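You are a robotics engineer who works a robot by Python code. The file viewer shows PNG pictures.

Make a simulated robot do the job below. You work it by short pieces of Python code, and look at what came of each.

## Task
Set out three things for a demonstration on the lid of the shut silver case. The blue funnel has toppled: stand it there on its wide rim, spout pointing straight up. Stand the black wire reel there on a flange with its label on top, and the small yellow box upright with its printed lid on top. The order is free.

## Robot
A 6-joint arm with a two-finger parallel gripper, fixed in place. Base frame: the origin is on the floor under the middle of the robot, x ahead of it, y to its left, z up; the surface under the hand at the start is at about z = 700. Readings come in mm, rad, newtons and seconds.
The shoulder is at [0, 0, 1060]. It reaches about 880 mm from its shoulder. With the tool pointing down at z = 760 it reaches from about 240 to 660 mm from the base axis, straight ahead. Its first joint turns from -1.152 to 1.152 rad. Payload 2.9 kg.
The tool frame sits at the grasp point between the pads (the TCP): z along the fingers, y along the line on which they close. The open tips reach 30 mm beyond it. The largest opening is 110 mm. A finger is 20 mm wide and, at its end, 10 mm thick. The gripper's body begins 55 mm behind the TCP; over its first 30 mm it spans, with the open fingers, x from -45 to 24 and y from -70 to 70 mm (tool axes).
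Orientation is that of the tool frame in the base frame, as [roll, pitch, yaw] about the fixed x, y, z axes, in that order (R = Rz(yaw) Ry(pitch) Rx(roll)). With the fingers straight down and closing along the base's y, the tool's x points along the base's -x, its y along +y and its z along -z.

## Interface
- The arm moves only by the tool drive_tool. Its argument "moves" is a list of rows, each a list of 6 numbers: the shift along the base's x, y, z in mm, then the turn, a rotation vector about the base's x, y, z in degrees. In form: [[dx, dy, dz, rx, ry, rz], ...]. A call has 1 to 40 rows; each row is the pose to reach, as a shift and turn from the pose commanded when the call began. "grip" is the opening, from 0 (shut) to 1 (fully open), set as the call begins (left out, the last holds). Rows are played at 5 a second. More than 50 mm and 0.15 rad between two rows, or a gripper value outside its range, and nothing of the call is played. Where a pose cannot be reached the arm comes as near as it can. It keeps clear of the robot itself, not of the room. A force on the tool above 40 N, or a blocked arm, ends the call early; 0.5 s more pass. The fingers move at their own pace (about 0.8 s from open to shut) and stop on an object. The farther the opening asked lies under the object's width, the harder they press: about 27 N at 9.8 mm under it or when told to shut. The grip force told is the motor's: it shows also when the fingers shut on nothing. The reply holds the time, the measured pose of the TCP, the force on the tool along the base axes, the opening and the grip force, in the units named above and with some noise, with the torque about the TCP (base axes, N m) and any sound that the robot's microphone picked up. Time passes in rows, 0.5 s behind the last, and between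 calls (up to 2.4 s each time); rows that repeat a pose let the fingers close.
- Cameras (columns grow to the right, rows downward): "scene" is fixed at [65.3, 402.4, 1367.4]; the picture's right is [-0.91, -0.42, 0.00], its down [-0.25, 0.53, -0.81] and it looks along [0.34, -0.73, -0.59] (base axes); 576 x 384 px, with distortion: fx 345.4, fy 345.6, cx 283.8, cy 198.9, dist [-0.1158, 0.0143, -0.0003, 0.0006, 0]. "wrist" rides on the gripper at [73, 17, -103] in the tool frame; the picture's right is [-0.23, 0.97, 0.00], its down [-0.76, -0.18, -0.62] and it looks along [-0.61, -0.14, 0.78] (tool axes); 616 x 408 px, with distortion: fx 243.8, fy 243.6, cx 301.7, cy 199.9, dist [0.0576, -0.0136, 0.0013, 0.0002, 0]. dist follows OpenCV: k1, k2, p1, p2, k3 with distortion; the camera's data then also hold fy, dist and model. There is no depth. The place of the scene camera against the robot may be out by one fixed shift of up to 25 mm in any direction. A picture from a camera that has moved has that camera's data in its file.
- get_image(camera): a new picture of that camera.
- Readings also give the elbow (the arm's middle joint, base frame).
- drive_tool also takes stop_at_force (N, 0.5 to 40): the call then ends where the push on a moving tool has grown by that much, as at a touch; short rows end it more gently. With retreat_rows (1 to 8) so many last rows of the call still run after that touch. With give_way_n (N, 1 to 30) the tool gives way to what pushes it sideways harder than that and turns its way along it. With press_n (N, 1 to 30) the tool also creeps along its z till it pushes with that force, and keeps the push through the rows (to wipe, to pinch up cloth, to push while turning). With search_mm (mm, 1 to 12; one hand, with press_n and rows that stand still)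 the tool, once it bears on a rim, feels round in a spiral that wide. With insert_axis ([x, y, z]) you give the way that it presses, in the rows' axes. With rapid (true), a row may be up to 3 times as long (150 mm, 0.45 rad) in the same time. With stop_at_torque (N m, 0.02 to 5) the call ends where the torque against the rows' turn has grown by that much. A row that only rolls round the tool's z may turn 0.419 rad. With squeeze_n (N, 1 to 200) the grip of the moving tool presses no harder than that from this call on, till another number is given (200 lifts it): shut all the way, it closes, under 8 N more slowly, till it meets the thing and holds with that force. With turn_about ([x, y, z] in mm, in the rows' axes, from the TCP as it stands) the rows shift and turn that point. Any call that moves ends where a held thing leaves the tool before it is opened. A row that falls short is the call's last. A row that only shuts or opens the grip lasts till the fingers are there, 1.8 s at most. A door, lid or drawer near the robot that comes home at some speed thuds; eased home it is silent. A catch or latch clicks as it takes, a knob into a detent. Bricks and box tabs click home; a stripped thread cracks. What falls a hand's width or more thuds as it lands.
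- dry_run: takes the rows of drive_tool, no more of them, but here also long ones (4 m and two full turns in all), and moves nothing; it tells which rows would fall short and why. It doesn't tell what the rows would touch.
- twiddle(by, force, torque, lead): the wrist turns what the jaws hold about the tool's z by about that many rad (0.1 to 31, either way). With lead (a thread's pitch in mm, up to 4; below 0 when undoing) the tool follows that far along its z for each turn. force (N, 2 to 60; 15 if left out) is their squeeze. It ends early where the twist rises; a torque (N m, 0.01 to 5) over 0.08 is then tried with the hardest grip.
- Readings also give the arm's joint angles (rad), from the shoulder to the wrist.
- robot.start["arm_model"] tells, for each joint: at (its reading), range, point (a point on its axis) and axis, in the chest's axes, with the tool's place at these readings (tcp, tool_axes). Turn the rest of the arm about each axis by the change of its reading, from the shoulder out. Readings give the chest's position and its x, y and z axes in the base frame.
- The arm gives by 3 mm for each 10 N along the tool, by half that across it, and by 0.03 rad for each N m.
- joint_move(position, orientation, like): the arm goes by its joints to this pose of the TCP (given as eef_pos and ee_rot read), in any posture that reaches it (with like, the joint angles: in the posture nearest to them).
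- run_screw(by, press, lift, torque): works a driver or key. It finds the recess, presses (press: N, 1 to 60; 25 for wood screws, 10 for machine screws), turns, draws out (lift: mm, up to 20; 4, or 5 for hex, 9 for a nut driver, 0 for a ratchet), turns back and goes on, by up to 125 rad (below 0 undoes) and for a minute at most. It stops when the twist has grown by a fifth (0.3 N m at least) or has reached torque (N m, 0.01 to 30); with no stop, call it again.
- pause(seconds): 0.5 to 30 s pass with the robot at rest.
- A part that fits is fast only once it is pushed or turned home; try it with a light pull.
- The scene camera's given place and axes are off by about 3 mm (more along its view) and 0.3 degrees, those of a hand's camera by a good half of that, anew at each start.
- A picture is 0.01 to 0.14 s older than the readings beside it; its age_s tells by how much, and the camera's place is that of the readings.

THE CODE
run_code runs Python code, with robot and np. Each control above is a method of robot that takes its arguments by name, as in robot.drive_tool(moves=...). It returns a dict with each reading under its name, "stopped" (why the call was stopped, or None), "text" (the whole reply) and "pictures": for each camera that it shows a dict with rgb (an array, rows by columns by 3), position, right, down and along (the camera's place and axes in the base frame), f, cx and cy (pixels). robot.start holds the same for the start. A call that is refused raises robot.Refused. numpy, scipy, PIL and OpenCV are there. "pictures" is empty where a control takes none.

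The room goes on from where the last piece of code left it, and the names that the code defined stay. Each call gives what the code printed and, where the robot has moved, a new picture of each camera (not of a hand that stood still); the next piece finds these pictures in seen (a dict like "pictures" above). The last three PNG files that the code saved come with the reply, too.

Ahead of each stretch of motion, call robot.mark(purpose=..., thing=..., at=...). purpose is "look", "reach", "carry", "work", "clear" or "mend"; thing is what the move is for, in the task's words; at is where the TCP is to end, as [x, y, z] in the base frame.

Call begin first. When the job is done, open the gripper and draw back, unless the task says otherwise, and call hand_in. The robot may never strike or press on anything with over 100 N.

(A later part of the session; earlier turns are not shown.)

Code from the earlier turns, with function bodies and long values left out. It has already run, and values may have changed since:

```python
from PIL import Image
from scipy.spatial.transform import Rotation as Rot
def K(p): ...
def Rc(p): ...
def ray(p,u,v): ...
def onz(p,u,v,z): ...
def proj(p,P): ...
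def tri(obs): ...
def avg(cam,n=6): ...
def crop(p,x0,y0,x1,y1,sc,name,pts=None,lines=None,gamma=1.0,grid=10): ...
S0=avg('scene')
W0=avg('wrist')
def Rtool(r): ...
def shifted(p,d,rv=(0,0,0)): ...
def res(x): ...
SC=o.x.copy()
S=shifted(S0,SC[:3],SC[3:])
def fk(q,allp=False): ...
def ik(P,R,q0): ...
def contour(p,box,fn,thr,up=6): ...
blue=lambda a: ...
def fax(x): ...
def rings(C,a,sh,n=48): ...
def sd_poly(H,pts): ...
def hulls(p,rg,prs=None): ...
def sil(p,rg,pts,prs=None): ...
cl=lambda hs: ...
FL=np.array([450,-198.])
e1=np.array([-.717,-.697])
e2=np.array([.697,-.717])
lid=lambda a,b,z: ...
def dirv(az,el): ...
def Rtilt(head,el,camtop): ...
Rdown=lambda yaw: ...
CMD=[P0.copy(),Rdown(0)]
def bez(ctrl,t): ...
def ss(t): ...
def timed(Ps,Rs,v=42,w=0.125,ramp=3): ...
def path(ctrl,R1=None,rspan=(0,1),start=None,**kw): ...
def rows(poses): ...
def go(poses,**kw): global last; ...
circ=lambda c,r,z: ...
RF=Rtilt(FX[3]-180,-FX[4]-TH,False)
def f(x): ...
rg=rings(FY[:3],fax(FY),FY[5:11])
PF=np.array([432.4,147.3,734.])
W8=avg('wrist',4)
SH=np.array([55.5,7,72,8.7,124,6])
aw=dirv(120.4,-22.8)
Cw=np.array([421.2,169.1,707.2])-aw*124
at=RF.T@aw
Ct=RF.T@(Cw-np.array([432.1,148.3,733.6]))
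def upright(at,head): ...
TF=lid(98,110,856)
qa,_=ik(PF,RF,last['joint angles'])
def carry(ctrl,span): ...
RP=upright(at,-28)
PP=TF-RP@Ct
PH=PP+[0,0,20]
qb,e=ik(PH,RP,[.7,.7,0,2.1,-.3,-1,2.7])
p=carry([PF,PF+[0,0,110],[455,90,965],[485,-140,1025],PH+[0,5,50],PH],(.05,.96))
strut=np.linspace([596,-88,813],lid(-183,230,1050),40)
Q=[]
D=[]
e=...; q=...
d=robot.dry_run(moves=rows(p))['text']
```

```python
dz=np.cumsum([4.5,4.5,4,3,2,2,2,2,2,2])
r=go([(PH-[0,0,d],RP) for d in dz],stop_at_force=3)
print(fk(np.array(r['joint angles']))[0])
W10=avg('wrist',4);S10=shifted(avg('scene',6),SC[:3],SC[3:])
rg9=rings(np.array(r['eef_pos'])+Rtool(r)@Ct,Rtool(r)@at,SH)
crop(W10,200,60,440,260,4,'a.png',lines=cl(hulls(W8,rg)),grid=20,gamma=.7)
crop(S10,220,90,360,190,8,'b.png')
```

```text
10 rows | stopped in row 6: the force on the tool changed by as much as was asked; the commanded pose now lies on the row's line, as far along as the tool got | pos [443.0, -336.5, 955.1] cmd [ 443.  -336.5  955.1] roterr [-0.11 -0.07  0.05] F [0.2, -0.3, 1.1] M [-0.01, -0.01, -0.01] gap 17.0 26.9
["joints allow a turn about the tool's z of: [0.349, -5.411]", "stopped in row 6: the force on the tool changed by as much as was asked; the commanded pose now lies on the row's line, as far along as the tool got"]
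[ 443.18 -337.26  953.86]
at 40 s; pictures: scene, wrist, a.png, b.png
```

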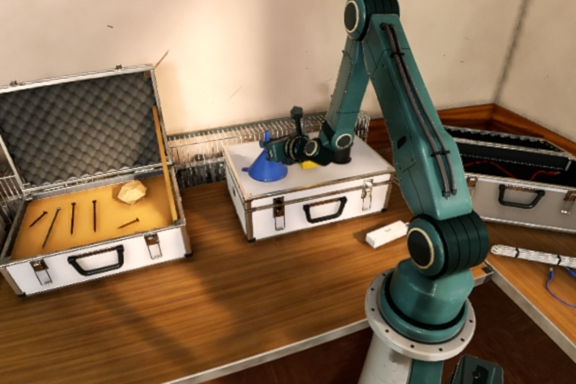

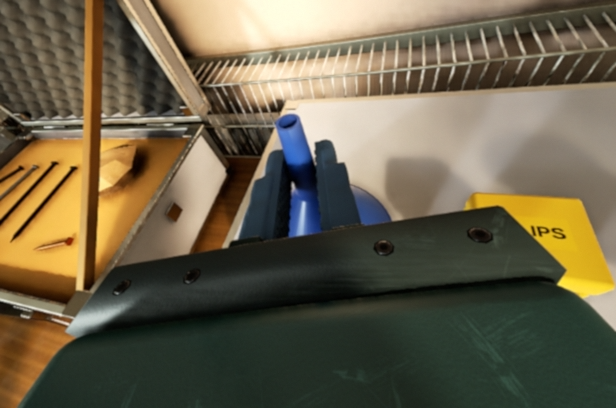

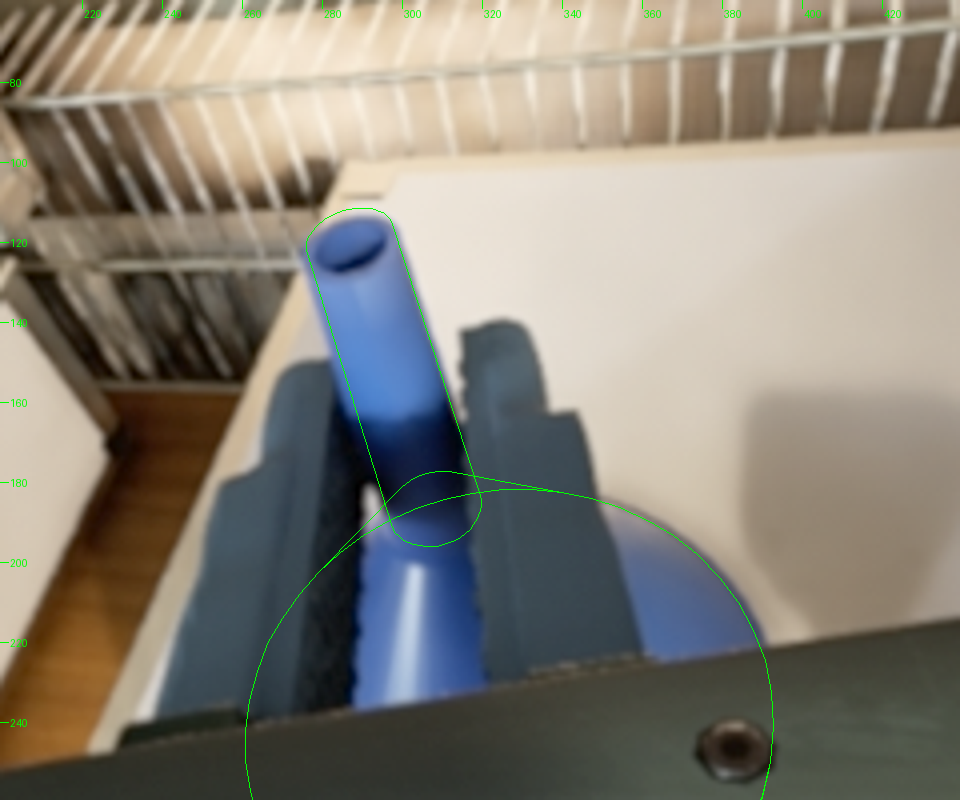

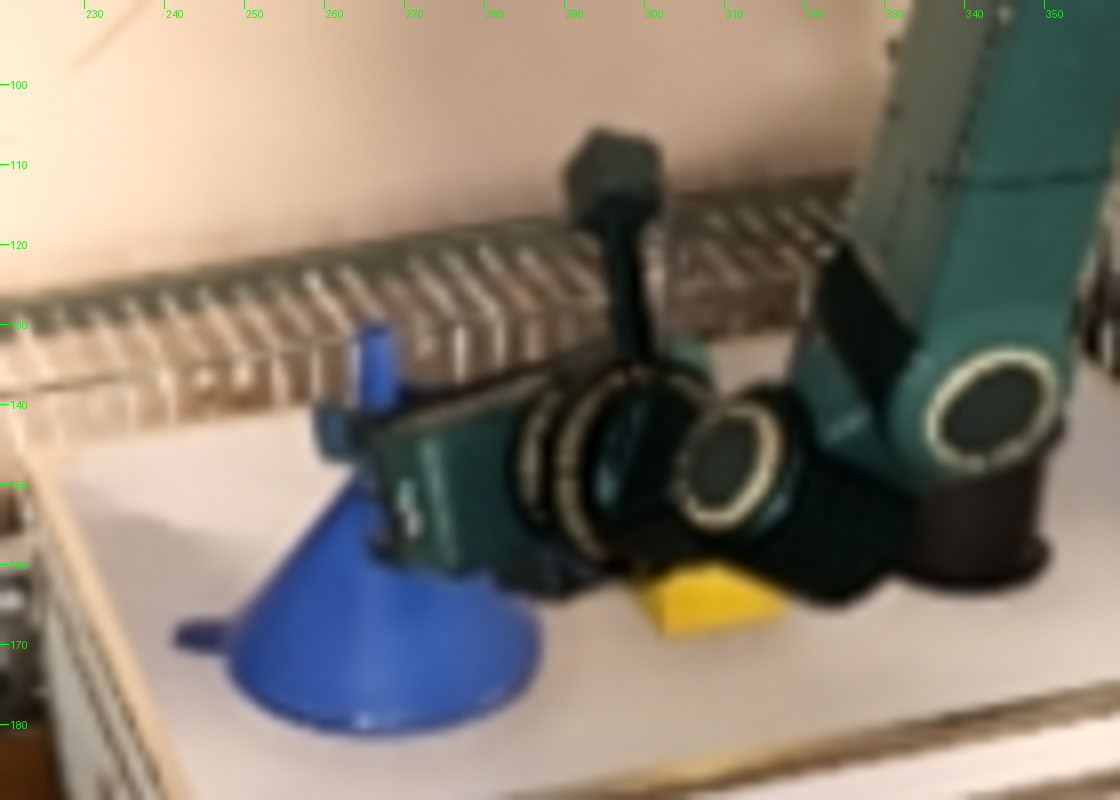

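```python
CMD[0]=np.array([PH[0],PH[1],954.3]);CMD[1]=RP
zt=RP[:,2];E=CMD[0]-70*zt+[0,0,115]
p=path([CMD[0]-45*zt+[0,0,15],CMD[0]-68*zt+[0,0,55],E],v=32)
d=robot.dry_run(moves=rows(p))['text'];print(d)
robot.mark(purpose='clear',thing='blue funnel',at=[*map(float,E)])
r=go([(CMD[0].copy(),RP)],grip=0.6)
if r['finger_gap']>55 and 'every row' in d: r=go(p)
W11=avg('wrist',4);S11=shifted(avg('scene',6),SC[:3],SC[3:])
crop(S11,215,95,400,215,7,'a.png',gamma=.8)
```

```text
every row is in reach
1 rows | None | pos [443.0, -336.3, 955.1] cmd [ 443.45 -337.05  954.3 ] roterr [-0.11 -0.07  0.05] F [0.0, -0.1, -0.4] M [-0.03, 0.01, 0.0] gap 66.3 0.0
['mean force: [-0.07, 0.06, -0.3]', "joints allow a turn about the tool's z of: [0.349, -5.411]"]
8 rows | None | pos [384.5, -305.7, 1090.3] cmd [ 384.34 -305.51 1089.56] roterr [-0.11 -0.13  0.16] F [0.0, -0.2, -0.1] M [0.02, 0.0, -0.01] gap 66.3 0.1
["joints allow a turn about the tool's z of: [0.349, -5.585]"]
at 43 s; pictures: scene, wrist, a.png
```

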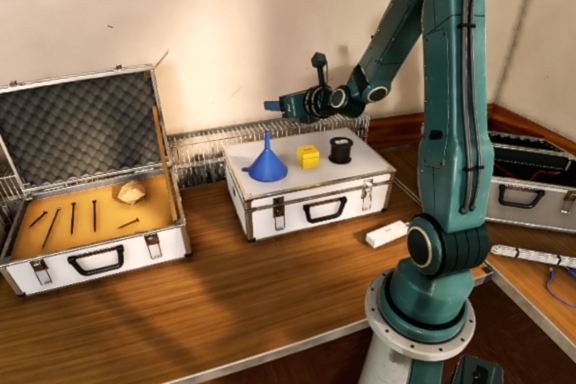

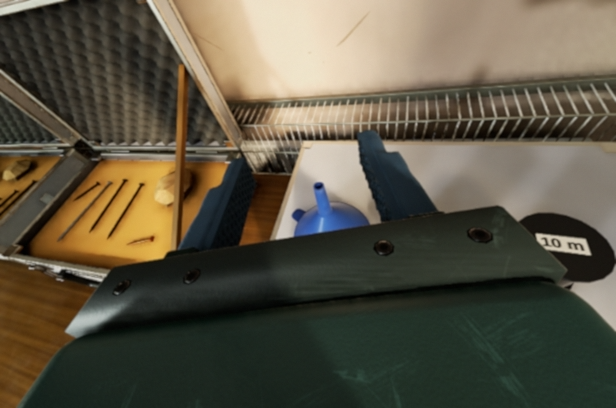

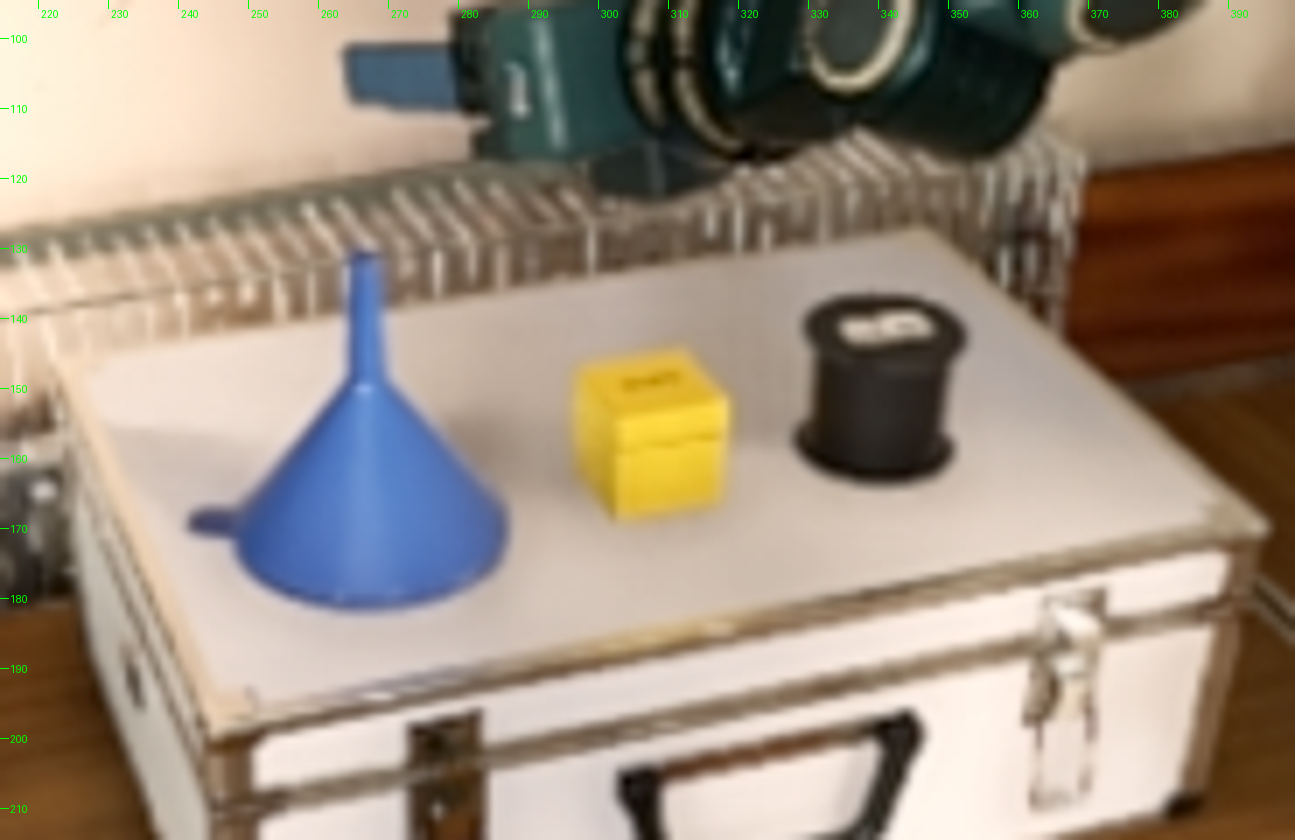

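```python
tip,e=tri([(S11,266.7,130.8),(W11,318.7,185.5)]);print(tip,e,(tip[:2]-FL)@np.c_[e1,e2])
rgE=rings(np.r_[tip[:2],tip[2]-127],np.array([0,0,1.]),[55.5,9,75,8.7,127,6])
crop(S11,230,115,310,195,9,'a.png',lines=cl(hulls(S11,rgE)))
Image.fromarray(np.vstack([S0['rgb'],S11['rgb']])).resize((1152,1536),Image.BICUBIC).save('b.png')
```

```text
[ 458.34 -344.28  982.09] [np.float64(0.19367817773419052), np.float64(0.1936781777341323)] [ 95.98 110.69]
at 43 s; pictures: a.png, b.png
```

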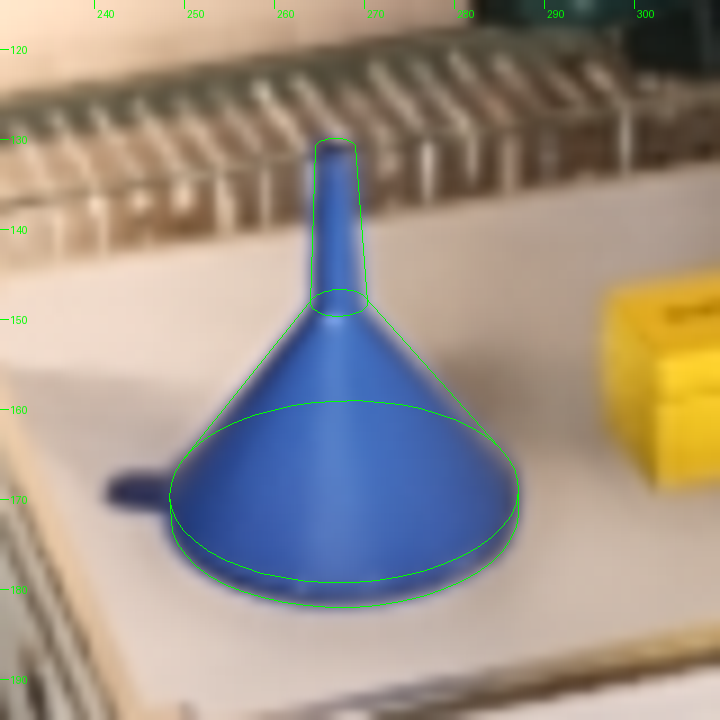

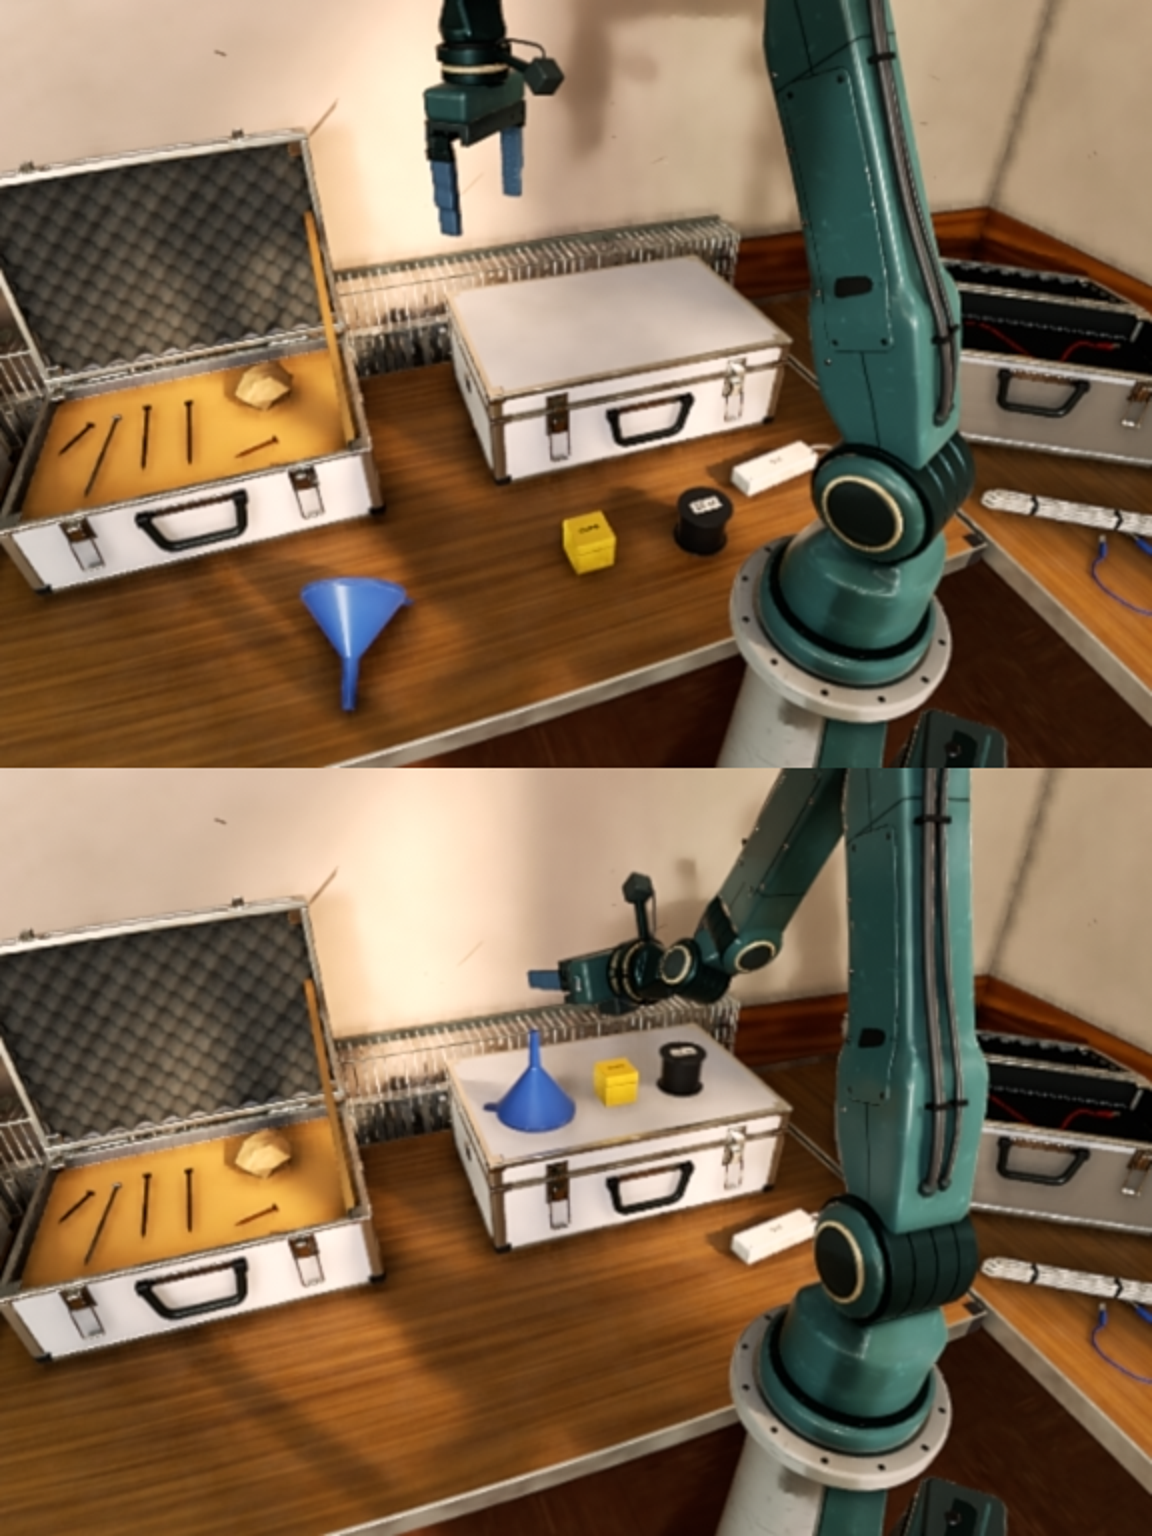

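Request:
hand_in()

```text
Handed in.
```

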